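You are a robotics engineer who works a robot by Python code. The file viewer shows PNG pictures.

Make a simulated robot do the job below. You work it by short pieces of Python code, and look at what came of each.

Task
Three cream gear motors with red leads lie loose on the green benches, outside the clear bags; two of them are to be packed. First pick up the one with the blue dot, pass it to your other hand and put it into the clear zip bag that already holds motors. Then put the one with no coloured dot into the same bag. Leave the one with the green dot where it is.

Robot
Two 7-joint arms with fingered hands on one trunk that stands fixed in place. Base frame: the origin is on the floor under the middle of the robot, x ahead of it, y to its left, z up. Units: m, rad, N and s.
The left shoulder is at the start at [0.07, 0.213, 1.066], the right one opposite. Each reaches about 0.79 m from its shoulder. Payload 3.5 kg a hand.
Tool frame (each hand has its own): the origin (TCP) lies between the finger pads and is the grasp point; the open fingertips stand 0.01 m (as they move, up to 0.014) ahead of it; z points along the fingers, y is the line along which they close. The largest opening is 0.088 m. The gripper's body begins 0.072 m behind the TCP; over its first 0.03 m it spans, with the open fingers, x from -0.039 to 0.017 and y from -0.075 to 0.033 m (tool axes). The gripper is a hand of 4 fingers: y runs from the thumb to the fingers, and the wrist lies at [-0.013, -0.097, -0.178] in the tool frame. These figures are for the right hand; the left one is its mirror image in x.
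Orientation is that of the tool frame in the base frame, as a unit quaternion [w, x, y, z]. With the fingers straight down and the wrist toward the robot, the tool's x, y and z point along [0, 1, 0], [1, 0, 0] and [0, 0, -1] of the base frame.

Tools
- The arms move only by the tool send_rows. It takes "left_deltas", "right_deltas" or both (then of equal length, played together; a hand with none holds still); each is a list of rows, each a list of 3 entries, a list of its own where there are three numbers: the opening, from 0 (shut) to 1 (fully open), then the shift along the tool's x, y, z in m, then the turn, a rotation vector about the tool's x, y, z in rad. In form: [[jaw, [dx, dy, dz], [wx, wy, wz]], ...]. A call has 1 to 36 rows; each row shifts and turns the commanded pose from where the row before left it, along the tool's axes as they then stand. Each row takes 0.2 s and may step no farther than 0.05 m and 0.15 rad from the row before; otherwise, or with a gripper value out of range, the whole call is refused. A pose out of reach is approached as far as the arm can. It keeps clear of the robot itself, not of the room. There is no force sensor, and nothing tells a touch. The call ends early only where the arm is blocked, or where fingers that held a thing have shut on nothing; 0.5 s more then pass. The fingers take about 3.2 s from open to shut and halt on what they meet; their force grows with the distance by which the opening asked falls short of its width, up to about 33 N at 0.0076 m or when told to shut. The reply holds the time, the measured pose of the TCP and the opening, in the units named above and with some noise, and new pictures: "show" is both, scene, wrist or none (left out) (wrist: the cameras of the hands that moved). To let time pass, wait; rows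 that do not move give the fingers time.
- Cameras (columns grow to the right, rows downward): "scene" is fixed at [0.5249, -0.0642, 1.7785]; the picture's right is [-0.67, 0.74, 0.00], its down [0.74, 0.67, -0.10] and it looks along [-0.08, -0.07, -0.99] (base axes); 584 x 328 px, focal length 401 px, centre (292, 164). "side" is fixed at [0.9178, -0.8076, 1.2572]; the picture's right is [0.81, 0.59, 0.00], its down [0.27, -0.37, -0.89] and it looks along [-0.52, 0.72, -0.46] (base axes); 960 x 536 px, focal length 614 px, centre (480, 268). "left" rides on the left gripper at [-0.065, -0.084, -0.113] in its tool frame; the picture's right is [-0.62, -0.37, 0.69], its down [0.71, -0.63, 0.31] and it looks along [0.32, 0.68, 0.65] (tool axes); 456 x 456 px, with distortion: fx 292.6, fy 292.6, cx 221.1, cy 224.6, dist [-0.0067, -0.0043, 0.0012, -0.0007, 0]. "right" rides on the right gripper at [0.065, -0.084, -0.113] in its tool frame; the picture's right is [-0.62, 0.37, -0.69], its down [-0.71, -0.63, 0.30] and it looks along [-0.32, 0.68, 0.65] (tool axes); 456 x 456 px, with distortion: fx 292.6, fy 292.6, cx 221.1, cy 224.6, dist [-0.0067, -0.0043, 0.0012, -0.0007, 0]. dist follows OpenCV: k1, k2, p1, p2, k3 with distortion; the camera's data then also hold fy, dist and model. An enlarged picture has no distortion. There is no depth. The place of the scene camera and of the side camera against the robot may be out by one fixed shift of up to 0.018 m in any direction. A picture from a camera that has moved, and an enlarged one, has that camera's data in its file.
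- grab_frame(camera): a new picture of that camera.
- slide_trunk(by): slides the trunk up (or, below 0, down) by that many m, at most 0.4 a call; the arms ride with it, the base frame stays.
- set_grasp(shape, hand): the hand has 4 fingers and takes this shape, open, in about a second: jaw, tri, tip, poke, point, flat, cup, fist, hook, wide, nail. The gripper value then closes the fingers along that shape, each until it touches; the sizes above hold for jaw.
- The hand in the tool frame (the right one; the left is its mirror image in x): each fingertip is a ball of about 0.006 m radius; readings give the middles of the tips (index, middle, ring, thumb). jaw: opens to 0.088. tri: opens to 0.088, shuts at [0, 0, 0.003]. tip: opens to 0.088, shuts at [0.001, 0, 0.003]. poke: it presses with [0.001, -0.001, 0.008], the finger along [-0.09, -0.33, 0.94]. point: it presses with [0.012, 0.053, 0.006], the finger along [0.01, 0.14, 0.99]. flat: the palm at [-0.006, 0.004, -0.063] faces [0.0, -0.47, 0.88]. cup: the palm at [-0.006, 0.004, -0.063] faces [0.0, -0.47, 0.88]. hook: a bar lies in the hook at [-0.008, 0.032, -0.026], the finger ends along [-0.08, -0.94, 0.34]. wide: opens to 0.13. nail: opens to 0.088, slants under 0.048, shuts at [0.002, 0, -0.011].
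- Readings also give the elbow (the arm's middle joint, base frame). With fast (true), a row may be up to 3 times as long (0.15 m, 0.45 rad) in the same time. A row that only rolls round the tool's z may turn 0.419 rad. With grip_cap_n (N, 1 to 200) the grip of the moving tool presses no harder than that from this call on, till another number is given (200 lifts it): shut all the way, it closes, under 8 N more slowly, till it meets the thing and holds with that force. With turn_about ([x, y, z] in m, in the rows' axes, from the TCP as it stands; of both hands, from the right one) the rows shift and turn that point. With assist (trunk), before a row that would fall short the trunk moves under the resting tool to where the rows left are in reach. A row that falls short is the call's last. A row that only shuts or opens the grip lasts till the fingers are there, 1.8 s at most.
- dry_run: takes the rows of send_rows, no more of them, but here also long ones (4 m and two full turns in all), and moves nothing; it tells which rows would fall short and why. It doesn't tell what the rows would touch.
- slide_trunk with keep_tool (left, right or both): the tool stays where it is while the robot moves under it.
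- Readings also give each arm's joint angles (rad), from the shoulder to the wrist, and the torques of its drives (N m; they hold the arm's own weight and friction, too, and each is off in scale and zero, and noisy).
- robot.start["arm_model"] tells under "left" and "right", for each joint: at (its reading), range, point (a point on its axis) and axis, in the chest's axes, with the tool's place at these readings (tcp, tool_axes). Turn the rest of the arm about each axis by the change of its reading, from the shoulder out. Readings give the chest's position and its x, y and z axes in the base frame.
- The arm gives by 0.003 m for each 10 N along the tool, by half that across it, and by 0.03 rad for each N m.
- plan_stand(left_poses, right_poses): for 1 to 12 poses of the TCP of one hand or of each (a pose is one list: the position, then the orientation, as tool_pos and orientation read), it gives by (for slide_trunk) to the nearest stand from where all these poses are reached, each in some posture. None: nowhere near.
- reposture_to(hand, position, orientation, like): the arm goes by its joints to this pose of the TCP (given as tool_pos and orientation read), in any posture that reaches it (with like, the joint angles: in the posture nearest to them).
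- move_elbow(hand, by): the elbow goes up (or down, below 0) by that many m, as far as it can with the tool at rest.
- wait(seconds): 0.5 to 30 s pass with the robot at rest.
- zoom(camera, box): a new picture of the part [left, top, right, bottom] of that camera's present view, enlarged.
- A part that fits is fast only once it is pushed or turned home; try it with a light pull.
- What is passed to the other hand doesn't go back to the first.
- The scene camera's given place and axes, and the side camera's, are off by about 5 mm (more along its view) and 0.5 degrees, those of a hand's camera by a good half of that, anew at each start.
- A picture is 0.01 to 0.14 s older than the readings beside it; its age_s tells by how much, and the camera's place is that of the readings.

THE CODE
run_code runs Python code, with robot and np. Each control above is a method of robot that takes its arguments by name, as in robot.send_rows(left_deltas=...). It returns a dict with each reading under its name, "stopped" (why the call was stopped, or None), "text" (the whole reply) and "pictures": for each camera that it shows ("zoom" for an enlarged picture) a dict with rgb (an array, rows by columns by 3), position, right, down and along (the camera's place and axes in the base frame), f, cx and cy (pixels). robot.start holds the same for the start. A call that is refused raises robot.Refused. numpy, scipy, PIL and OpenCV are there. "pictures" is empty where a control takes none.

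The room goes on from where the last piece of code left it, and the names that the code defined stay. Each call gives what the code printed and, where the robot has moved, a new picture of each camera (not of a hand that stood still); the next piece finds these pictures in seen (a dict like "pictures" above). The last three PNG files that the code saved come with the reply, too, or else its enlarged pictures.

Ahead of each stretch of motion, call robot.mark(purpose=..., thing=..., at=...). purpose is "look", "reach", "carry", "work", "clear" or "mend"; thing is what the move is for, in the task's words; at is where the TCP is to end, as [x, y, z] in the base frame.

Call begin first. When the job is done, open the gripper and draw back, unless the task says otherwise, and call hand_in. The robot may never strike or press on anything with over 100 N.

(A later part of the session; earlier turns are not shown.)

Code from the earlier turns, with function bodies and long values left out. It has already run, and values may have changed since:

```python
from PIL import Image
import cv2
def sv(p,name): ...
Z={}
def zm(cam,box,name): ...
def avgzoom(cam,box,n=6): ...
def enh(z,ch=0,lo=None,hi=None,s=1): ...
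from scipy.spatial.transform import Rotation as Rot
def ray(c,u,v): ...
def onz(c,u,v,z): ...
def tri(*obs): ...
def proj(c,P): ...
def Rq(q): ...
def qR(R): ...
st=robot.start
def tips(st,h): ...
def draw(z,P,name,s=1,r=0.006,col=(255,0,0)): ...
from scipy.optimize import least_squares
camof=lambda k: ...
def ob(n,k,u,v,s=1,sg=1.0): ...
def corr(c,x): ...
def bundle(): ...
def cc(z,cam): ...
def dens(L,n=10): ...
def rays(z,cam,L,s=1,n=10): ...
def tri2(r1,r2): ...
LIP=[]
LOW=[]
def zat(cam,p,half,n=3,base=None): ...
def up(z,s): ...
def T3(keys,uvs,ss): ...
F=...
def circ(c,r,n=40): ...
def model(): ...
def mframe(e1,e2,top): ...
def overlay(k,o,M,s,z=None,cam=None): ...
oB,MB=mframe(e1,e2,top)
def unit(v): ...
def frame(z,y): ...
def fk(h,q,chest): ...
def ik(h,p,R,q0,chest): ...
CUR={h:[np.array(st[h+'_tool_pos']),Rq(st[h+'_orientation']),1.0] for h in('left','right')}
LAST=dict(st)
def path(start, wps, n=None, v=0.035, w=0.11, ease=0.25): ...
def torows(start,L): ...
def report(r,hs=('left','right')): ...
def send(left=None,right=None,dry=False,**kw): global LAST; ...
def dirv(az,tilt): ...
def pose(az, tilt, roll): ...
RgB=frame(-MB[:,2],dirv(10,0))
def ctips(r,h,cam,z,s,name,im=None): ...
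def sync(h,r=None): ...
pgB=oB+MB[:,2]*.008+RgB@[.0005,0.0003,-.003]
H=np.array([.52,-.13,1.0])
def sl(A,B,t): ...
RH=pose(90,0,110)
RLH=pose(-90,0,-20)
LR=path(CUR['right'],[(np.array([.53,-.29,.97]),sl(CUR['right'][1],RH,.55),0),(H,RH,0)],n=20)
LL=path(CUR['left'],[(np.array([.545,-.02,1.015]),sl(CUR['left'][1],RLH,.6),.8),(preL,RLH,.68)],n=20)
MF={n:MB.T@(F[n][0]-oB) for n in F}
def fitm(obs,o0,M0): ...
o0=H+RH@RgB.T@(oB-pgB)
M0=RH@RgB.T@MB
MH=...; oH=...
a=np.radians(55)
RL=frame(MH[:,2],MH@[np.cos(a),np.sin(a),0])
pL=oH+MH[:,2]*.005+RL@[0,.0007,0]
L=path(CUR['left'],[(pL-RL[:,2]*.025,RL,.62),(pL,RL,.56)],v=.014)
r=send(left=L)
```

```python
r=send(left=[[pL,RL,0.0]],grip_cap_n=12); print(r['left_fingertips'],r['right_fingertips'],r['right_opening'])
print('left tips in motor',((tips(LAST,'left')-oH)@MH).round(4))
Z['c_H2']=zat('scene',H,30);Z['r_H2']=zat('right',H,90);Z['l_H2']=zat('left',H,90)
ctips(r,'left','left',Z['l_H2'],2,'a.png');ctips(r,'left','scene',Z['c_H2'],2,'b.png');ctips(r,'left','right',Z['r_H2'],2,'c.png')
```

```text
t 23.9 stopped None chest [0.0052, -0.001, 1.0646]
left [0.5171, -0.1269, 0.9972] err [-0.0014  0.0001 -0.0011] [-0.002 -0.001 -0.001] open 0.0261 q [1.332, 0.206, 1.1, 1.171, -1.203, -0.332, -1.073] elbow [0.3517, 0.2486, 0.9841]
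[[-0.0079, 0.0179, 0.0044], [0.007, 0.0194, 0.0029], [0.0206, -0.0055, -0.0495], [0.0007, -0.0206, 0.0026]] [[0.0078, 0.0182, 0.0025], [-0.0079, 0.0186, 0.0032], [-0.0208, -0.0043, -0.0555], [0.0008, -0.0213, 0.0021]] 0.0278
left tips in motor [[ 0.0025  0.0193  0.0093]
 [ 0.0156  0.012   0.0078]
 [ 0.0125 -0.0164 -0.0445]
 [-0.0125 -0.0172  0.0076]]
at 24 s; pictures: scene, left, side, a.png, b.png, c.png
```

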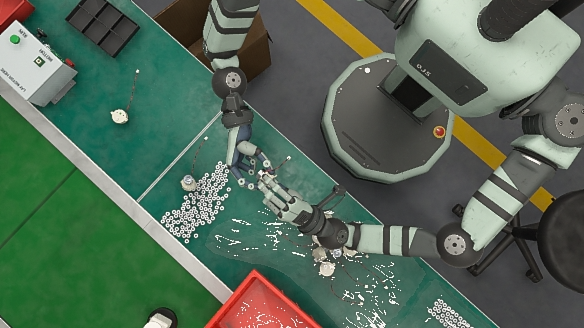

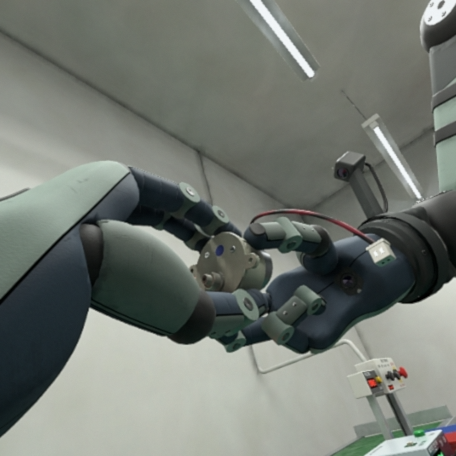

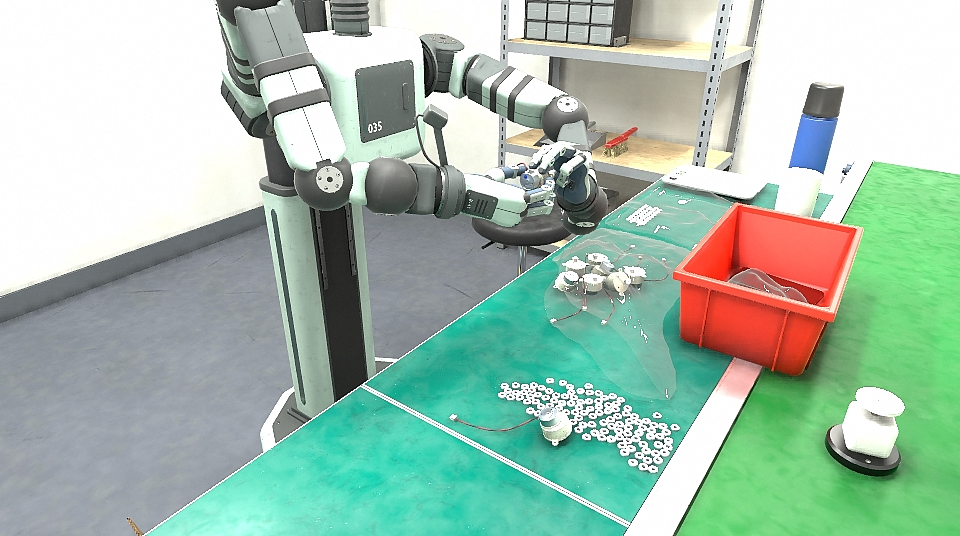

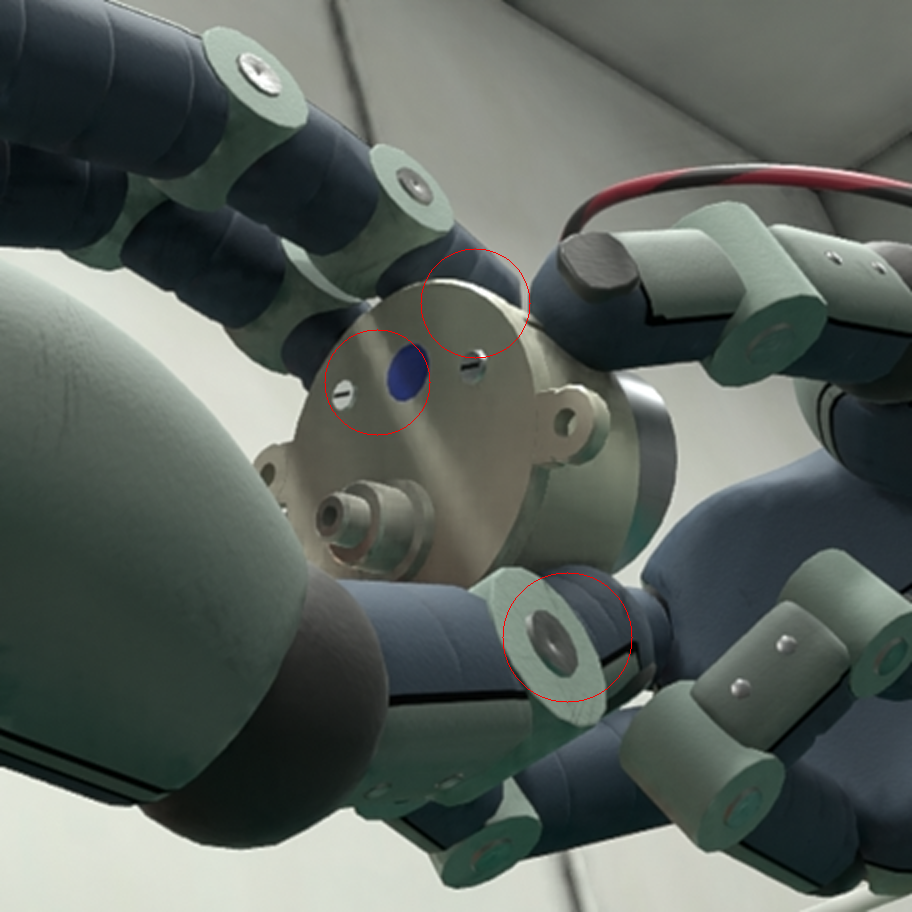

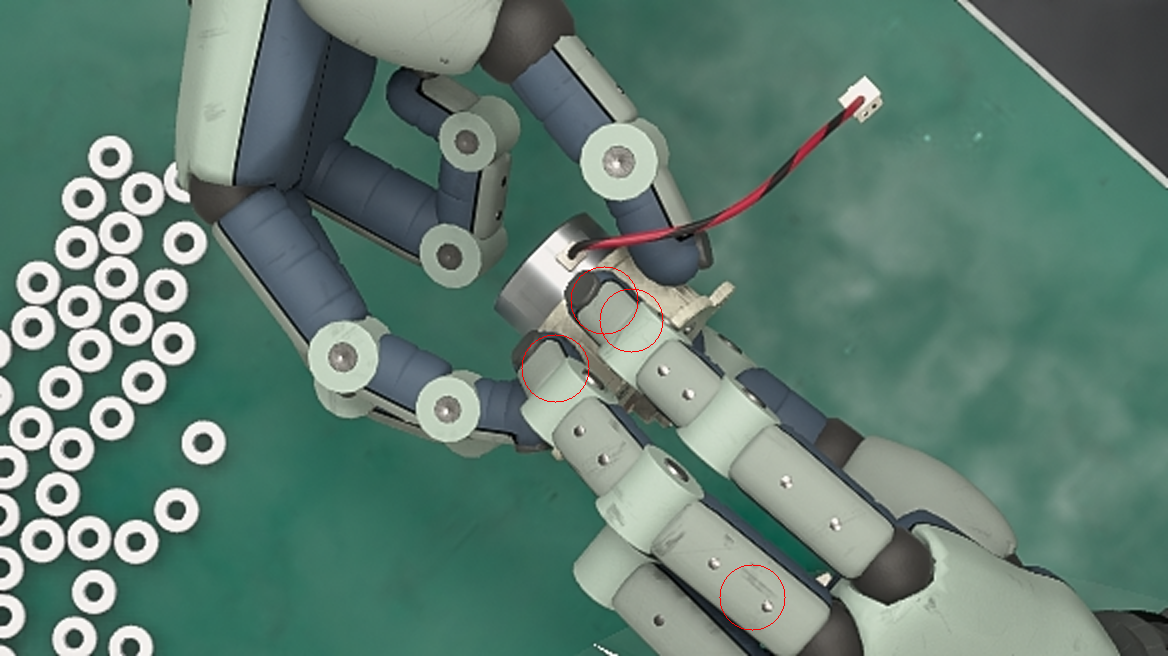

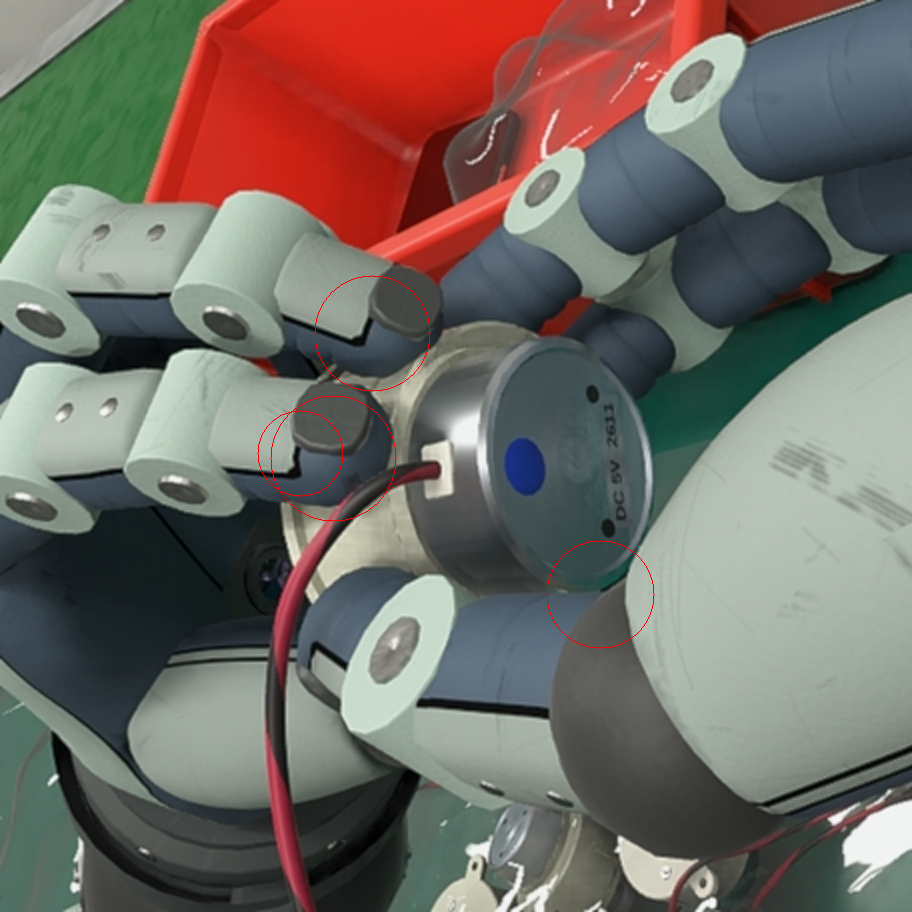

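```python
def intool(c,u,v,h,x,r=None):
    r=r or LAST; R=Rq(r[h+'_orientation']);p=np.array(r[h+'_tool_pos']);o,d=ray(c,u,v);o=R.T@(o-p);d=R.T@d; return o+d*(x-o[0])/d[0]
c=cc(Z['c_H2'],'scene')
for n,u,v,x in [('iMCP',215,198,.008),('iPIP',342,356,.016),('iDIP',447,408,.014),('tIP',619,160,.008),('tMP',535,35,.0),('rPIP',449,256,-.015),('rDIP',466,141,-.015)]: print(n,intool(c,u/2,v/2,'right',x).round(3))
Z['c_b3']=avgzoom('scene',[195,185,365,300],10); Z['s_b3']=avgzoom('side',[500,220,720,410],6)
def showlip(k,name,s,lo,hi,curves):
    im=cv2.cvtColor(enh(Z[k],0,lo,hi,s),cv2.COLOR_GRAY2RGB) if lo is not None else up(Z[k],s).copy()
    for C_,col in zip(curves,[(255,0,0),(0,255,0),(0,120,255),(255,255,0)]):
        for u in (proj(cc(Z[k],camof(k)),np.array(C_))+.5)*s-.5: cv2.circle(im,(int(u[0]),int(u[1])),3,col,1)
    Image.fromarray(im).save(name)
showlip('c_b3','a.png',2,30,100,[LIP[:13],LOW]); showlip('s_b3','b.png',1,0,190,[LIP[:13],LOW])
sc0=cc(st['pictures']['scene'],'scene');sd0=cc(st['pictures']['side'],'side')
print('bin corner',tri((sc0,254,269),(sd0,674,272)), 'base',onz(sd0,681,337,.751),onz(sd0,735,203,.865), onz(sc0,322,327,.865))
```

```text
iMCP [ 0.008  0.026 -0.068]
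iPIP [ 0.016  0.029 -0.03 ]
iDIP [ 0.014  0.024 -0.01 ]
tIP [ 0.008 -0.031 -0.015]
tMP [ 0.    -0.036 -0.042]
rPIP [-0.015  0.013 -0.031]
rDIP [-0.015 -0.007 -0.042]
bin corner (array([ 0.68634309, -0.02324974,  0.86930718]), [0.001, 0.001]) base [0.70450681 0.00846776 0.751     ] [0.67695225 0.31720698 0.865     ] [0.67920405 0.17623542 0.865     ]
at 24 s; pictures: a.png, b.png
```

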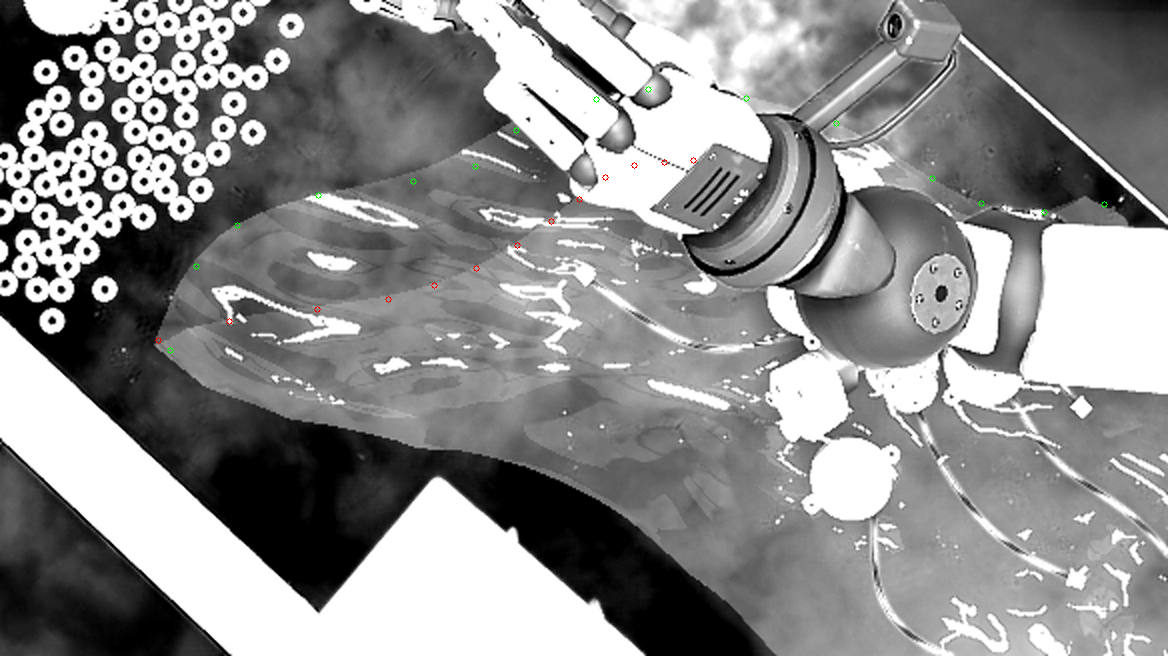

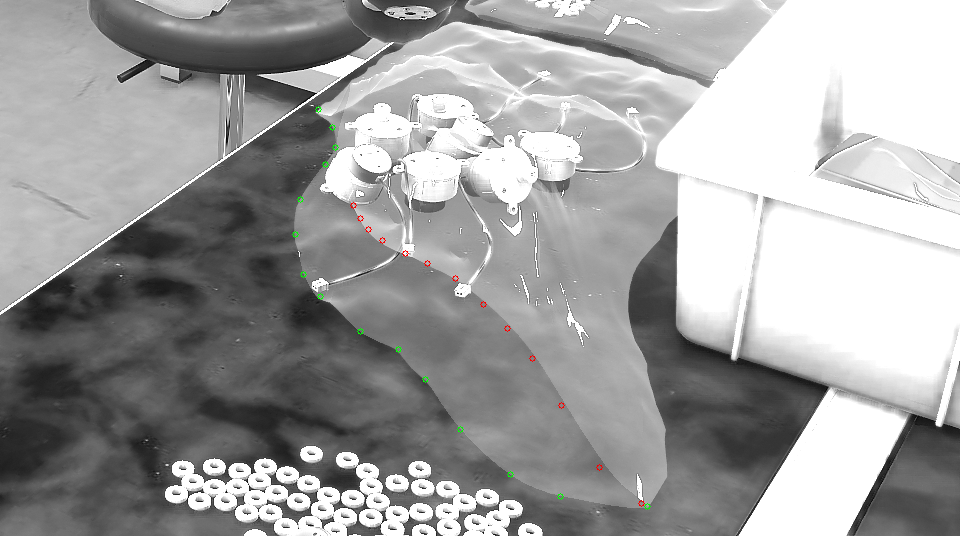

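```python
Z['r_b3']=avgzoom('right',[140,140,456,456],8)
showlip('r_b3','a.png',2,20,110,[LIP[:13],LOW])
sU=rays(Z['s_b3'],'side',[(647,507),(620,487),(595,455),(572,415),(550,380),(532,355),(507,326),(483,301),(455,278),(428,261),(405,253),(382,241),(368,230),(358,215)])
cU=rays(Z['c_b3'],'scene',[(157,342),(230,316),(320,304),(388,296),(434,281),(476,265),(517,244),(551,221)],2,1)
for r_ in cU:
    L=[tri2(r_,s) for s in sU]; i=int(np.argmin([l[1] for l in L])); print(L[i][0].round(3),round(L[i][1],4))
```

```text
[ 0.744 -0.153  0.758] 0.0002
[ 0.713 -0.136  0.761] 0.0002
[ 0.681 -0.109  0.771] 0.0001
[ 0.658 -0.089  0.772] 0.0002
[ 0.639 -0.078  0.776] 0.0002
[ 0.621 -0.069  0.779] 0.0
[ 0.603 -0.062  0.782] 0.0003
[ 0.585 -0.057  0.784] 0.0
at 24 s; pictures: a.png
```

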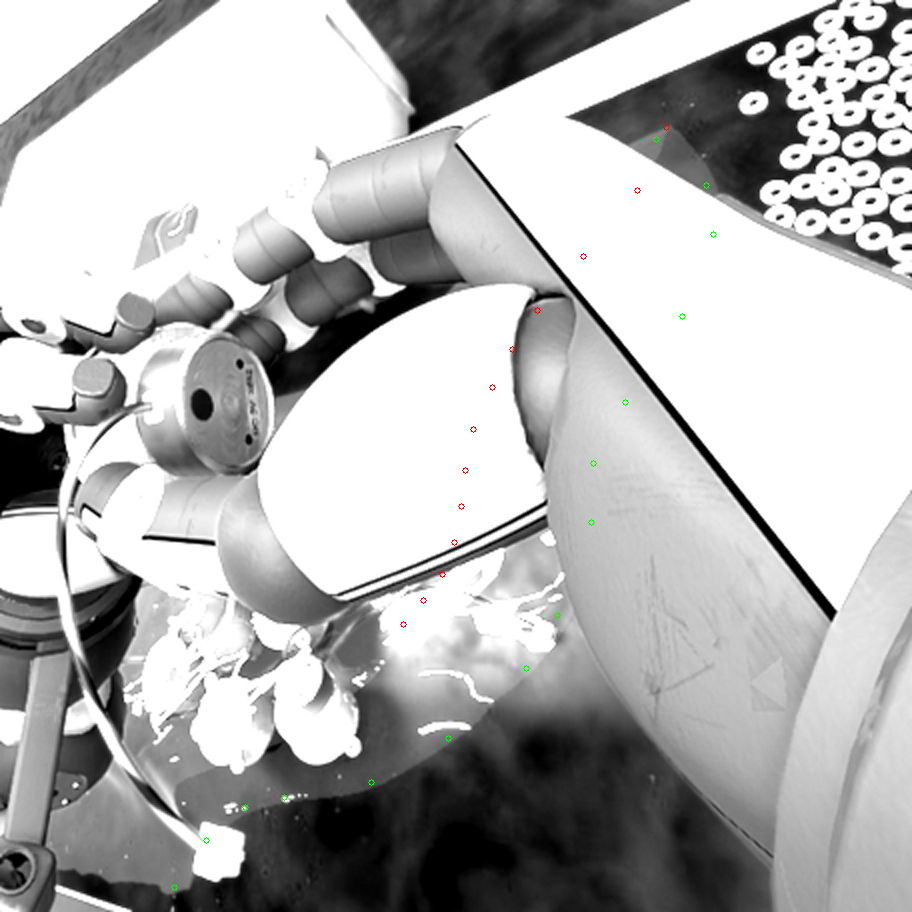

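```python
def handpts(h,op=.028,motor=0):
    d=(op-.028)/2; S=[]
    def cap(a,b,r1,r2=None,n=5):
        r2=r2 or r1
        for t in np.linspace(0,1,n): S.append(np.r_[np.array(a)*(1-t)+np.array(b)*t,r1*(1-t)+r2*t])
    for x0,x1,e in((.007,.009,0),(-.007,-.010,.006)):
        cap([x0,.0185+d,.003],[x0,.024+d*.9+e*.7,-.01+e*.3],.0062,n=3);cap([x0,.024+d*.9+e*.7,-.01+e*.3],[x1,.029+d*.6+e,-.03],.007,n=3);cap([x1,.029+d*.6+e,-.03],[x1,.024+e*.4,-.068],.008)
    cap([-.029,.02,-.068],[-.024,.013,-.031],.008);cap([-.024,.013,-.031],[-.022,-.007,-.042],.007,n=3)
    cap([0,-.021-d,.002],[0,-.031-d*.8,-.015],.007,n=3);cap([0,-.031-d*.8,-.015],[0,-.036-d*.5,-.042],.008,n=4);cap([0,-.036-d*.5,-.042],[0,-.026,-.08],.011,.014)
    for x in(.005,-.01,-.026): cap([x,.02,-.074],[x*.8,-.032,-.108],.012,.018)
    n1=len(S)
    cap([-.013,-.048,-.122],[-.013,-.06,-.135],.034,n=2);cap([-.013,-.075,-.15],[-.013,-.097,-.178],.03,.036,n=3)
    cap([.02,-.06,-.122],[.06,-.087,-.118],.008,n=4);S.append(np.r_[.069,-.093,-.121,.02])
    S=np.array(S)
    if h=='left': S[:,0]*=-1
    return S
def world(S,p,R): return np.c_[np.array(p)+S[:,:3]@R.T,S[:,3]]
def gap(A,B): return (np.linalg.norm(A[:,None,:3]-B[None,:,:3],axis=2)-A[:,None,3]-B[None,:,3]).min()
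cl=cc(Z['l_m'],'left')
MOT=np.array([np.r_[onz(cl,u/2,v/2,z)[:2],.77,.024] for u,v,z in[(630,660,.768),(408,482,.778),(230,420,.768),(285,625,.768),(456,797,.778),(230,797,.778)]]+[[.58,.116,.77,.024]])
print(MOT.round(3))
from scipy.spatial import ConvexHull
pin=np.array([.60,-.032,.865]); RP=pose(80,35,180)
tent=np.array([pin,pin+[-.02,-.01,0],pin+[.01,-.015,0],[.417,.12,.752],[.413,.235,.752],[.443,.32,.752],[.66,.32,.752],[.662,.11,.76],[.66,.0,.79],[.71,-.13,.78],[.49,.02,.80],[.48,.085,.79],[.53,-.02,.83]])
hull=ConvexHull(tent); E=hull.equations; E=E[(E[:,2]>.2)&(E[:,1]>-.1)]
RHand=world(handpts('right',0),pin,RP)
res=[]
for az in(40,50,60,70):
  for tilt in(25,30,35,40,45):
    for roll in(30,45,60,75,90,105,120,135,150):
        R=pose(az,tilt,roll); m=np.array([.615,.025,.772]); p=m-R[:,2]*.008
        A=world(handpts('left'),p,R)
        tb=(A[:,2]-A[:,3]).min()-.751
        ins=A[(A[:,1]+.05)+(A[:,0]-.58)*.45>-.01]
        v=(ins[:,:3]@E[:,:3].T+E[:,3]+ins[:,3:4]).max()
        gr=min(gap(world(handpts('left'),p-dirv(az,0)*s+[0,0,.004],R),RHand) for s in np.linspace(0,.12,7))
        res.append((az,tilt,roll,round(tb,3),round(gap(A,MOT),3),round(gr,3),round(v,3)))
for x in res:
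    if x[3]>.008 and x[4]>.004 and x[5]>.004: print([float(y) for y in x])
```

```text
[[0.49  0.035 0.77  0.024]
 [0.534 0.048 0.77  0.024]
 [0.567 0.08  0.77  0.024]
 [0.526 0.096 0.77  0.024]
 [0.485 0.079 0.77  0.024]
 [0.505 0.125 0.77  0.024]
 [0.58  0.116 0.77  0.024]]
at 24 s; pictures: none, as the robot has not moved
```

```python
for x in res:
    if x[3]>.006 and x[4]>.002 and x[1] in(30,40): print([float(y) for y in x])
```

```text
[40.0, 30.0, 105.0, 0.007, 0.012, 0.007, 0.138]
[40.0, 40.0, 75.0, 0.014, 0.009, 0.002, 0.114]
[40.0, 40.0, 90.0, 0.013, 0.014, -0.003, 0.14]
[40.0, 40.0, 105.0, 0.009, 0.018, -0.002, 0.146]
[50.0, 30.0, 105.0, 0.007, 0.02, 0.001, 0.081]
[50.0, 40.0, 75.0, 0.014, 0.016, -0.006, 0.079]
[50.0, 40.0, 90.0, 0.013, 0.018, -0.008, 0.1]
[50.0, 40.0, 105.0, 0.009, 0.022, -0.009, 0.144]
[60.0, 30.0, 105.0, 0.007, 0.024, -0.004, 0.027]
[60.0, 40.0, 75.0, 0.014, 0.021, -0.011, 0.032]
[60.0, 40.0, 90.0, 0.013, 0.022, -0.012, 0.064]
[60.0, 40.0, 105.0, 0.009, 0.025, -0.014, 0.084]
[70.0, 30.0, 105.0, 0.007, 0.027, -0.011, 0.02]
[70.0, 40.0, 75.0, 0.014, 0.026, -0.016, 0.026]
[70.0, 40.0, 90.0, 0.013, 0.025, -0.016, 0.028]
[70.0, 40.0, 105.0, 0.009, 0.027, -0.02, 0.062]
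at 24 s; pictures: none, as the robot has not moved
```

```python
def search(pin,RP,m,hin='left',hh='right',azs=(35,45,55,65),tilts=(15,20,25,30,35,40),rolls=(75,90,100,110,120,135),thr=.004):
    RHand=world(handpts(hh,0),pin,RP); out=[]
    for az in azs:
      for tilt in tilts:
        for roll in rolls:
            R=pose(az,tilt,roll); p=m-R[:,2]*.008
            A=world(handpts(hin,.042),p,R)
            tb=(A[:,2]-A[:,3]).min()-.751
            lipy=np.interp(A[:,0],[.45,.49,.53,pin[0],.66,.72],[.09,.02,-.02,pin[1]-.01,-.08,-.14])
            ins=A[A[:,1]+A[:,3]>lipy]
            gr=min(gap(world(handpts(hin,.042),p-dirv(60,0)*s+[0,0,.003],R),RHand) for s in np.linspace(0,.12,7))
            if tb>thr and gap(A,MOT)>thr and gr>thr: out.append([az,tilt,roll,tb,gap(A,MOT),gr,(ins[:,2]+ins[:,3]).max()])
    print(np.round(out,3))
np.set_printoptions(suppress=True,linewidth=160)
search(np.array([.605,-.03,.87]),pose(85,50,180),np.array([.612,.018,.776]))
```

```text
[[ 35.     15.    110.      0.005   0.007   0.038   0.847]
 [ 35.     20.    110.      0.006   0.01    0.031   0.881]
 [ 35.     25.    100.      0.011   0.01    0.022   0.884]
 [ 35.     25.    110.      0.007   0.013   0.025   0.9  ]
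 [ 35.     30.     90.      0.01    0.008   0.013   0.886]
 [ 35.     30.    100.      0.011   0.013   0.015   0.902]
 [ 35.     30.    110.      0.008   0.019   0.018   0.91 ]
 [ 35.     30.    120.      0.005   0.025   0.021   0.927]
 [ 35.     35.     75.      0.005   0.006   0.008   0.885]
 [ 35.     35.     90.      0.016   0.011   0.006   0.903]
 [ 35.     35.    100.      0.012   0.016   0.008   0.911]
 [ 35.     35.    110.      0.009   0.021   0.012   0.928]
 [ 35.     35.    120.      0.006   0.025   0.014   0.952]
 [ 35.     40.    110.      0.01    0.021   0.005   0.966]
 [ 35.     40.    120.      0.008   0.025   0.007   0.977]
 [ 35.     40.    135.      0.004   0.032   0.01    0.991]
 [ 45.     15.    110.      0.005   0.016   0.034   0.821]
 [ 45.     20.    110.      0.006   0.018   0.026   0.828]
 [ 45.     25.    100.      0.011   0.016   0.016   0.884]
 [ 45.     25.    110.      0.007   0.021   0.019   0.891]
 [ 45.     30.     90.      0.01    0.013   0.008   0.886]
 [ 45.     30.    100.      0.011   0.017   0.01    0.893]
 [ 45.     30.    110.      0.008   0.022   0.013   0.91 ]
 [ 45.     30.    120.      0.005   0.026   0.013   0.917]
 [ 45.     35.    100.      0.012   0.019   0.004   0.911]
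 [ 45.     35.    110.      0.009   0.023   0.006   0.919]
 [ 45.     35.    120.      0.006   0.025   0.007   0.937]
 [ 55.     15.    110.      0.005   0.021   0.029   0.821]
 [ 55.     20.    110.      0.006   0.021   0.021   0.828]
 [ 55.     25.    100.      0.011   0.018   0.012   0.843]
 [ 55.     25.    110.      0.007   0.022   0.013   0.835]
 [ 55.     30.     90.      0.01    0.016   0.005   0.87 ]
 [ 55.     30.    100.      0.011   0.019   0.006   0.893]
 [ 55.     30.    110.      0.008   0.023   0.006   0.9  ]
 [ 55.     30.    120.      0.005   0.027   0.006   0.906]
 [ 65.     15.    110.      0.005   0.024   0.025   0.82 ]
 [ 65.     20.    110.      0.006   0.025   0.016   0.826]
 [ 65.     25.    100.      0.011   0.022   0.009   0.843]
 [ 65.     25.    110.      0.007   0.025   0.008   0.839]]
at 24 s; pictures: none, as the robot has not moved
```

```python
RI=pose(50,22,103); RPk=pose(80,35,180)
print(np.degrees((Rot.from_matrix(RI@RL.T)).as_rotvec()))
pk=np.array([.597,-.046,.783]); prek=pk-dirv(80,15)*.045
waitL=np.array([.49,-.06,.90])
st_r=[CUR['right'][0],CUR['right'][1],.6]
pR0,RR0=CUR['right'][0],CUR['right'][1]
LR=path(st_r,[(pR0-RR0[:,2]*.05,RR0,.6,.018),(np.array([.57,-.185,.92]),sl(RR0,RPk,.55),.45,.025),(prek+[0,-.015,.025],RPk,.36,.02),(prek,RPk,.36,.01)],n=32)
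LL=[list(CUR['left'])]*6+path(CUR['left'],[(np.array([.50,-.05,.965]),sl(RL,RI,.45),0),(waitL,RI,0)],n=26,ease=.2)
ch=np.array(LAST['chest position']); ql=np.array(LAST['left_joint angles']); qr=np.array(LAST['right_joint angles'])
def armpts(h,q,ch):
    J=fk(h,q,ch)[2]; return np.array([np.r_[J[3]*(1-t)+J[5]*t,.045] for t in np.linspace(0,1,8)])
def check(LL,LR,step=2):
    ch=np.array(LAST['chest position']); ql=np.array(LAST['left_joint angles']); qr=np.array(LAST['right_joint angles'])
    n=max(len(LL),len(LR)); LL=LL+[LL[-1]]*(n-len(LL));LR=LR+[LR[-1]]*(n-len(LR))
    for i in list(range(0,n-1,step))+[n-1]:
        ql,e1,_=ik('left',LL[i][0],LL[i][1],ql,ch); qr,e2,_=ik('right',LR[i][0],LR[i][1],qr,ch)
        A=np.r_[world(handpts('left',max(.028,LL[i][2]*.088)),*LL[i][:2]),armpts('left',ql,ch)];B=np.r_[world(handpts('right',LR[i][2]*.088),*LR[i][:2]),armpts('right',qr,ch)]
        print(i,'gap %.3f lowL %.3f lowR %.3f motL %.3f motR %.3f'%(gap(A,B),(A[:,2]-A[:,3]).min(),(B[:,2]-B[:,3]).min(),gap(A,MOT),gap(B,MOT)),ql.round(1),qr.round(1),round(e1+e2,3))
check(LL,LR)
send(left=LL,right=LR,dry=True)
```

```text
[121.79501378 -29.56899793  63.60541111]
0 gap 0.015 lowL 0.860 lowR 0.956 motL 0.069 motR 0.244 [ 1.2  0.3  1.4  1.3 -0.9 -0.5 -1.3] [ 2.4  0.7  0.1  2.  -0.8 -0.1  0.5] 0.0
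2 gap 0.017 lowL 0.860 lowR 0.956 motL 0.069 motR 0.250 [ 1.1  0.3  1.5  1.3 -0.8 -0.5 -1.3] [ 2.3  1.   0.3  2.  -0.5 -0.2  0.4] 0.0
4 gap 0.027 lowL 0.860 lowR 0.956 motL 0.069 motR 0.262 [ 1.1  0.3  1.5  1.3 -0.8 -0.5 -1.3] [ 2.2  1.2  0.7  2.  -0.2 -0.3  0.3] 0.0
6 gap 0.043 lowL 0.862 lowR 0.956 motL 0.070 motR 0.275 [ 1.1  0.3  1.5  1.3 -0.8 -0.5 -1.4] [ 2.   1.3  0.9  1.9 -0.1 -0.4  0.2] 0.0
8 gap 0.049 lowL 0.875 lowR 0.953 motL 0.082 motR 0.274 [ 1.2  0.4  1.4  1.4 -0.7 -0.4 -1.4] [ 1.9  1.3  1.   1.9  0.  -0.4  0.2] 0.0
10 gap 0.060 lowL 0.902 lowR 0.941 motL 0.109 motR 0.267 [ 1.4  0.5  1.3  1.6 -0.7 -0.3 -1.5] [ 1.9  1.3  1.1  1.9  0.2 -0.3  0.3] 0.0
12 gap 0.080 lowL 0.935 lowR 0.921 motL 0.147 motR 0.257 [ 1.6  0.6  1.1  1.8 -0.6 -0.1 -1.6] [ 1.9  1.2  1.1  1.9  0.4 -0.3  0.5] 0.0
14 gap 0.101 lowL 0.952 lowR 0.898 motL 0.171 motR 0.247 [ 1.8  0.7  1.   2.  -0.4  0.1 -1.6] [ 2.   1.1  1.1  1.8  0.6 -0.3  0.6] 0.0
16 gap 0.115 lowL 0.946 lowR 0.877 motL 0.165 motR 0.238 [ 1.9  0.7  1.   2.1 -0.3  0.3 -1.6] [ 2.   1.   1.1  1.7  0.7 -0.3  0.8] 0.0
18 gap 0.111 lowL 0.940 lowR 0.852 motL 0.159 motR 0.214 [ 2.   0.6  1.1  2.1 -0.   0.5 -1.6] [ 2.   0.8  1.   1.6  0.7 -0.4  0.9] 0.0
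20 gap 0.105 lowL 0.933 lowR 0.828 motL 0.152 motR 0.180 [ 2.   0.5  1.2  2.2  0.4  0.7 -1.4] [ 2.   0.6  0.9  1.5  0.7 -0.5  1.1] 0.0
22 gap 0.086 lowL 0.926 lowR 0.805 motL 0.145 motR 0.148 [ 2.1  0.3  1.2  2.1  0.8  0.7 -1.1] [ 2.   0.4  0.8  1.3  0.7 -0.6  1.2] 0.0
24 gap 0.069 lowL 0.917 lowR 0.788 motL 0.138 motR 0.128 [ 2.2 -0.   1.1  2.   1.1  0.7 -0.8] [ 1.9  0.4  0.8  1.3  0.7 -0.6  1.3] 0.0
26 gap 0.056 lowL 0.901 lowR 0.777 motL 0.132 motR 0.118 [ 2.3 -0.3  1.1  1.9  1.2  0.5 -0.7] [ 1.9  0.3  0.8  1.3  0.7 -0.6  1.3] 0.0
28 gap 0.047 lowL 0.889 lowR 0.771 motL 0.127 motR 0.113 [ 2.1 -0.4  1.1  1.7  1.5  0.5 -0.7] [ 1.9  0.3  0.8  1.3  0.7 -0.6  1.3] 0.004
30 gap 0.042 lowL 0.883 lowR 0.768 motL 0.125 motR 0.111 [ 2.1 -0.4  1.1  1.7  1.5  0.5 -0.8] [ 1.9  0.3  0.8  1.3  0.7 -0.6  1.3] 0.011
31 gap 0.042 lowL 0.882 lowR 0.768 motL 0.125 motR 0.111 [ 2.1 -0.4  1.1  1.7  1.5  0.5 -0.8] [ 1.9  0.3  0.8  1.3  0.7 -0.6  1.3] 0.012
32 rows; max {'left_deltas': (np.float64(0.012), np.float64(0.123)), 'right_deltas': (np.float64(0.019), np.float64(0.117))} left hand would fall short: row 29, 30 (row 29: the arm would meet the robot's body; short by 0.005 m and 0.087 rad; another posture of the arm reaches the last pose; with assist the robot looks for a place from which the rows are in reach)
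left fingertips at the last pose, as now bent (base frame): [[0.502, -0.071, 0.886], [0.508, -0.07, 0.901], [0.464, -0.089, 0.938], [0.477, -0.045, 0.902]]
right fingertips at the last pose, as now bent (base frame): [[0.597, -0.097, 0.778], [0.581, -0.095, 0.777], [0.562, -0.127, 0.83], [0.594, -0.075, 0.811]]
at 24 s; pictures: scene, side
```

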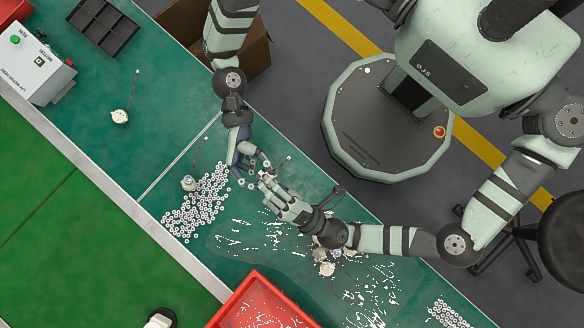

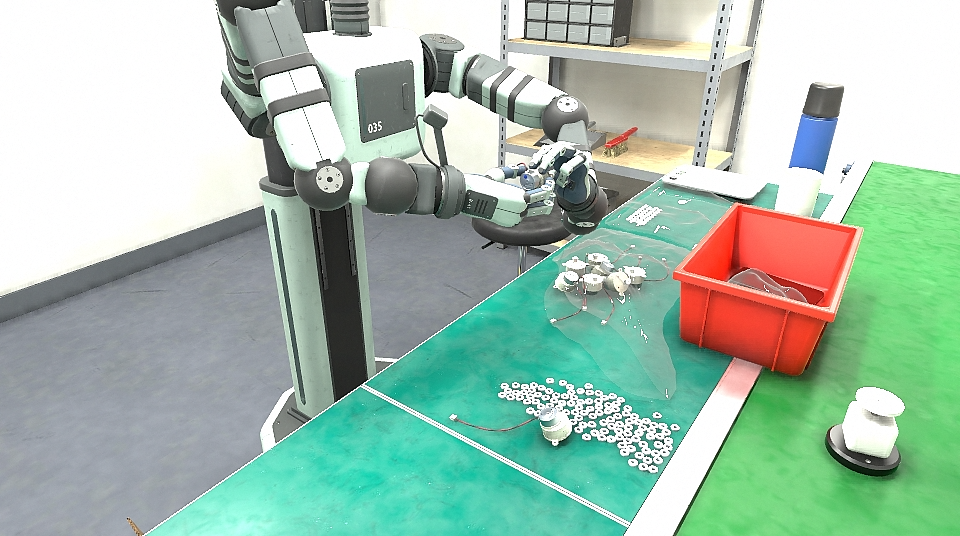

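```python
RW=pose(15,24,90); waitL=np.array([.505,-.055,.90])
LL=[list(CUR['left'])]*6+path(CUR['left'],[(np.array([.505,-.06,.965]),sl(RL,RW,.5),0),(waitL,RW,0)],n=26,ease=.2)
INS=[(np.array([.545,-.085,.81]),pose(25,23,100),0),(np.array([.585,-.035,.785]),pose(37,22,103),0),(np.array([.61,.018,.779]),pose(48,22,103),0)]
L2=path(LL[-1],INS,n=14)
send(left=LL[5::2]+L2,dry=True)
send(left=LL,right=LR,dry=True)
check(LL[::4]+L2,LR[::4]+[[np.array([.605,-.03,.865]),pose(85,50,180),0]])
```

```text
28 rows; max {'left_deltas': (np.float64(0.026), np.float64(0.203))} every row is in reach
left fingertips at the last pose, as now bent (base frame): [[0.621, 0.006, 0.766], [0.628, 0.007, 0.78], [0.584, -0.01, 0.817], [0.598, 0.033, 0.781]]
32 rows; max {'left_deltas': (np.float64(0.009), np.float64(0.104)), 'right_deltas': (np.float64(0.019), np.float64(0.117))} every row is in reach
left fingertips at the last pose, as now bent (base frame): [[0.51, -0.072, 0.89], [0.515, -0.072, 0.905], [0.467, -0.059, 0.938], [0.501, -0.035, 0.898]]
right fingertips at the last pose, as now bent (base frame): [[0.597, -0.097, 0.778], [0.581, -0.095, 0.777], [0.562, -0.127, 0.83], [0.594, -0.075, 0.811]]
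0 gap 0.015 lowL 0.860 lowR 0.956 motL 0.069 motR 0.244 [ 1.2  0.3  1.4  1.3 -0.9 -0.5 -1.3] [ 2.4  0.7  0.1  2.  -0.8 -0.1  0.5] 0.0
2 gap 0.047 lowL 0.872 lowR 0.953 motL 0.079 motR 0.274 [ 1.2  0.4  1.4  1.4 -0.8 -0.5 -1.4] [ 2.4  1.   0.1  1.9 -0.6 -0.3  0.5] 0.0
4 gap 0.108 lowL 0.929 lowR 0.877 motL 0.161 motR 0.238 [ 1.7  0.7  1.1  1.9 -0.5  0.  -1.9] [ 2.3  0.8  0.5  1.7  0.2 -0.4  1. ] 0.0
6 gap 0.070 lowL 0.903 lowR 0.788 motL 0.139 motR 0.128 [ 2.   0.4  0.9  2.2 -0.   0.8 -2. ] [ 2.   0.3  0.7  1.3  0.5 -0.6  1.4] 0.0
8 gap 0.042 lowL 0.863 lowR 0.854 motL 0.114 motR 0.105 [ 1.8  0.1  1.3  2.   1.   1.2 -1.6] [ 2.  -0.1  0.5  1.   0.7 -1.   1.4] 0.0
10 gap 0.041 lowL 0.838 lowR 0.854 motL 0.102 motR 0.105 [ 1.6  0.1  1.3  1.9  0.9  1.2 -1.8] [ 2.  -0.1  0.6  0.9  0.7 -1.   1.4] 0.0
12 gap 0.054 lowL 0.805 lowR 0.854 motL 0.087 motR 0.105 [ 1.6  0.   1.3  1.7  0.8  1.2 -1.9] [ 2.  -0.1  0.6  0.9  0.7 -1.   1.4] 0.0
14 gap 0.056 lowL 0.784 lowR 0.854 motL 0.079 motR 0.105 [ 1.5 -0.   1.3  1.6  0.8  1.2 -2. ] [ 2.  -0.1  0.6  0.9  0.7 -1.   1.4] 0.0
16 gap 0.039 lowL 0.769 lowR 0.854 motL 0.050 motR 0.105 [ 1.4 -0.   1.3  1.5  0.8  1.2 -2. ] [ 2.  -0.1  0.6  0.9  0.7 -1.   1.4] 0.0
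18 gap 0.027 lowL 0.763 lowR 0.854 motL 0.028 motR 0.105 [ 1.4  0.   1.3  1.4  0.9  1.2 -2. ] [ 2.  -0.1  0.6  0.9  0.7 -1.   1.4] 0.0
20 gap 0.018 lowL 0.761 lowR 0.854 motL 0.019 motR 0.105 [ 1.4  0.   1.4  1.3  0.9  1.2 -2. ] [ 2.  -0.1  0.6  0.9  0.7 -1.   1.4] 0.0
21 gap 0.017 lowL 0.761 lowR 0.854 motL 0.018 motR 0.105 [ 1.4  0.   1.4  1.3  0.9  1.2 -2. ] [ 2.  -0.1  0.6  0.9  0.7 -1.   1.4] 0.0
at 24 s; pictures: scene, side
```

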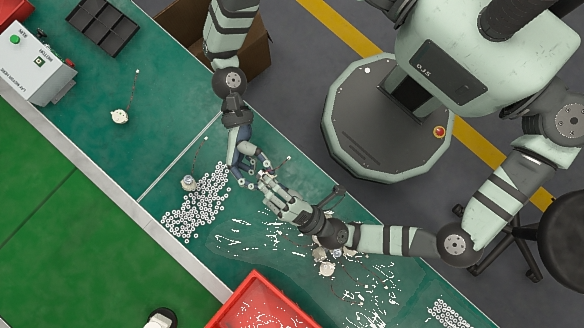

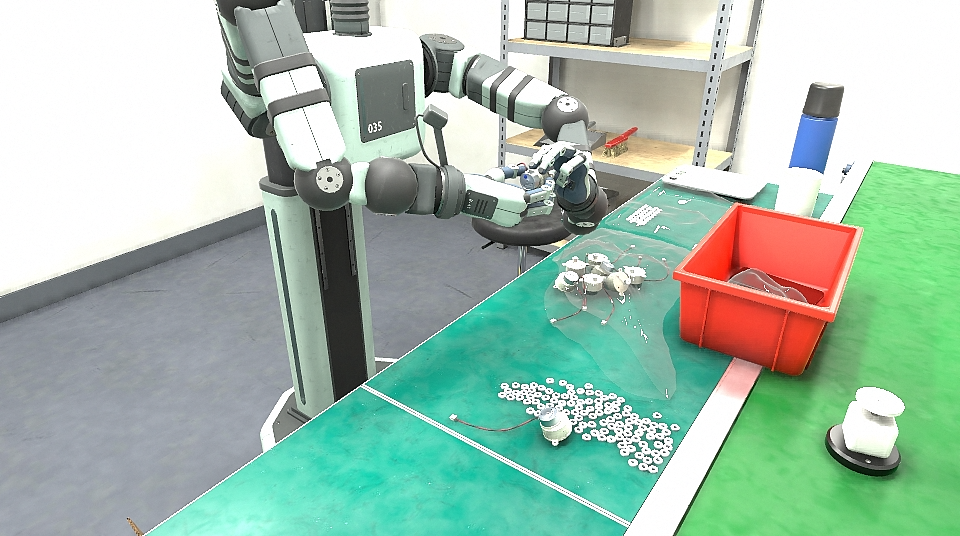

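```python
robot.mark(purpose='clear',thing='gear motor with the blue dot, now in the left hand',at=(pR0-RR0[:,2]*.05).tolist())
r=send(right=[[pR0,RR0,.58]]); print(r['left_opening'],r['right_opening'])
assert r['left_opening']>.022 and r['right_opening']>.042
robot.mark(purpose='reach',thing='upper lip of the clear zip bag that holds motors',at=pk.tolist())
for a_ in LR: a_[2]=min(a_[2],.58)
r=send(left=LL,right=LR); print(r['right_fingertips'])
Z['s_b4']=avgzoom('side',[480,200,720,410],5); Z['r_b4']=avgzoom('right',[0,100,330,430],6); Z['l_b4']=avgzoom('left',[100,0,456,356],6)
LIP2=np.array([[.744,-.153,.758],[.713,-.136,.761],[.681,-.109,.77],[.658,-.089,.773],[.639,-.078,.776],[.621,-.069,.779],[.603,-.062,.782],[.585,-.057,.784],[.57,-.054,.783],[.555,-.052,.784],[.543,-.046,.784],[.533,-.037,.784],[.524,-.028,.784]])
showlip('s_b4','a.png',1,0,200,[LIP2]);showlip('r_b4','b.png',2,20,130,[LIP2]);showlip('l_b4','c.png',2,20,130,[LIP2])
```

```text
t 25.4 stopped None chest [0.0052, -0.001, 1.0646]
right [0.5199, -0.1314, 0.9994] err [-0.0001  0.      0.0001] [0. 0. 0.] open 0.05 q [2.368, 0.461, -0.204, 1.929, -1.166, 0.005, 0.634] elbow [0.2748, -0.3509, 1.231]
0.026 0.05
t 32.3 stopped None chest [0.0044, -0.0007, 1.0656]
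left [0.5049, -0.0548, 0.8996] err [-0.0001  0.0002 -0.0004] [-0.001 -0.002 -0.002] open 0.0263 q [2.136, -0.106, 0.958, 2.072, 0.899, 1.026, -1.145] elbow [0.3261, 0.1584, 1.2092]
right [0.5904, -0.0884, 0.7943] err [ 0.0009  0.0004 -0.0003] [-0.002 -0.004 -0.004] open 0.0321 q [2.047, -0.026, 0.007, 1.323, -0.384, -0.614, 2.014] elbow [0.3467, -0.2062, 1.1775]
[[0.0071, 0.0223, 0.0024], [-0.0069, 0.0223, 0.003], [-0.0221, -0.0059, -0.0465], [-0.0002, -0.0228, 0.003]]
at 32 s; pictures: scene, right, left, side, a.png, b.png, c.png
```

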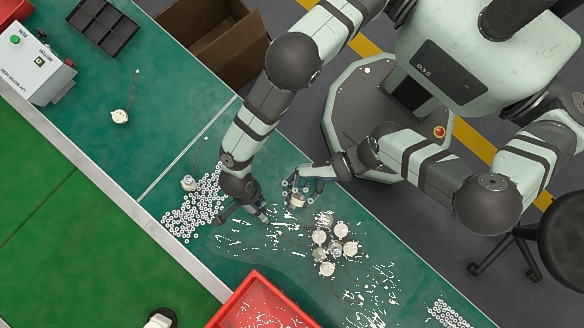

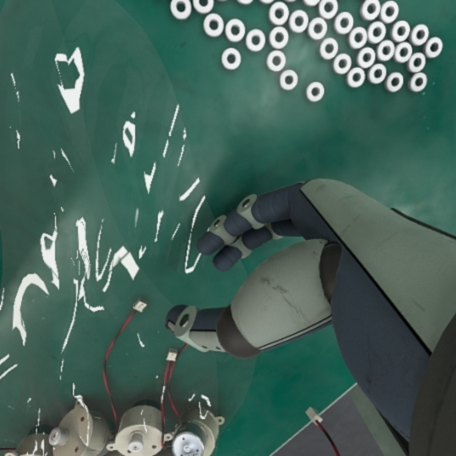

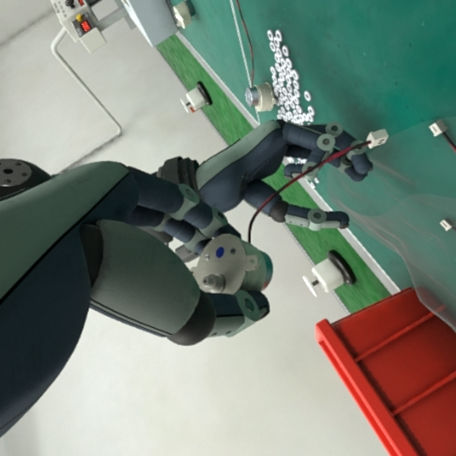

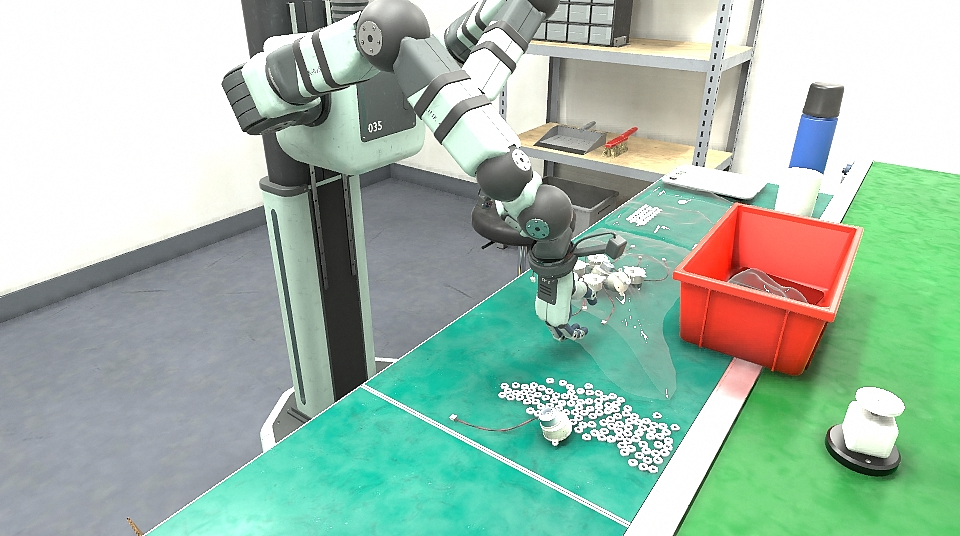

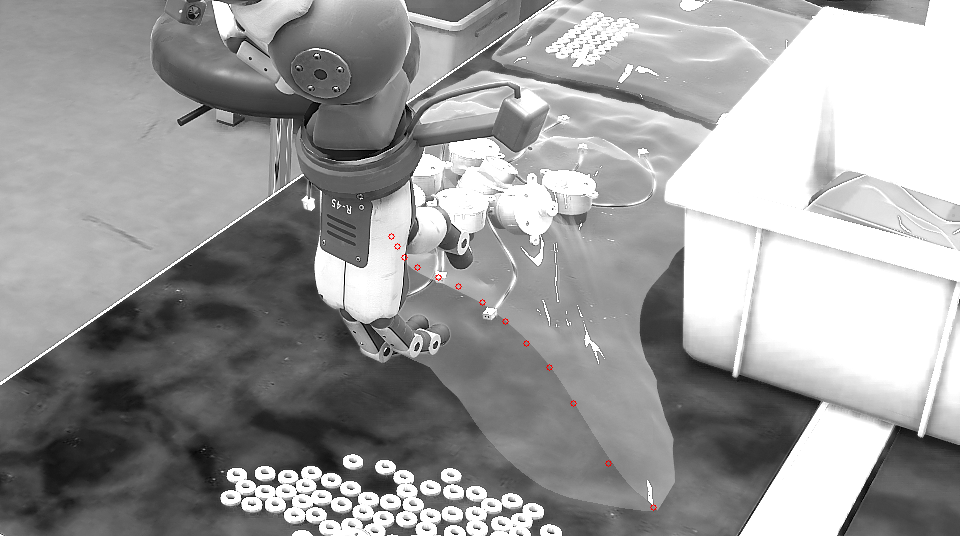

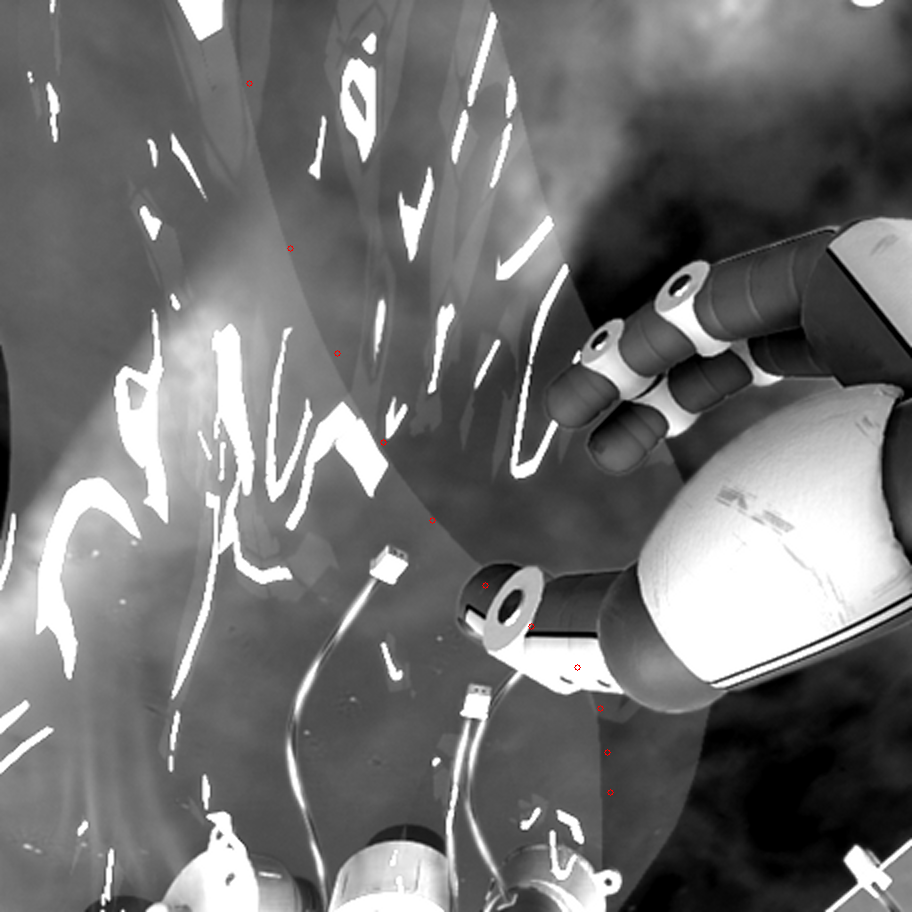

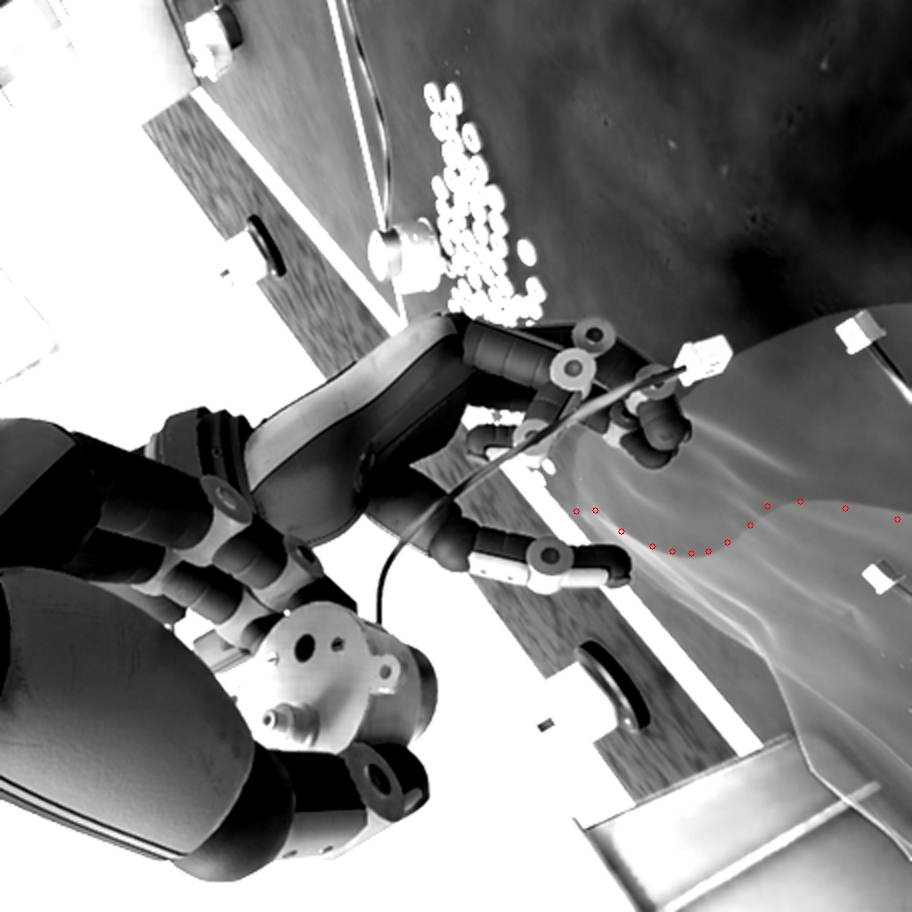

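```python
pk=np.array([.597,-.043,.785])
L=path(CUR['right'],[(pk-dirv(80,0)*.022+[0,0,.001],RPk,.34),(pk,RPk,.30)],v=.011)
r=send(right=L)
Z['l_b5']=avgzoom('left',[250,60,456,266],4); showlip('l_b5','a.png',2,20,130,[LIP2])
r=send(right=[[pk,RPk,0.0]],grip_cap_n=15); print(r['right_fingertips'])
Z['r_b6']=avgzoom('right',[60,160,300,400],6); Z['l_b6']=avgzoom('left',[250,60,456,266],6)
showlip('r_b6','b.png',2,20,130,[LIP2]);showlip('l_b6','c.png',2,20,130,[LIP2])
```

```text
t 33.9 stopped None chest [0.0031, -0.0001, 1.065]
right [0.5971, -0.0427, 0.7833] err [ 0.0001  0.0003 -0.0017] [-0.002 -0.004 -0.004] open 0.0262 q [1.988, -0.108, 0.047, 1.227, -0.37, -0.625, 2.103] elbow [0.3495, -0.1807, 1.1568]
t 35.6 stopped None chest [0.0031, -0.0001, 1.065]
right [0.597, -0.043, 0.7832] err [ 0.      0.     -0.0018] [-0.002 -0.004 -0.004] open 0.0001 q [1.988, -0.106, 0.047, 1.227, -0.37, -0.623, 2.103] elbow [0.3495, -0.1807, 1.1568]
[[0.0091, 0.0023, 0.0027], [-0.0066, 0.0028, 0.005], [-0.0221, -0.0059, -0.0465], [0.0, -0.0089, 0.0038]]
at 36 s; pictures: scene, right, side, a.png, b.png, c.png
```

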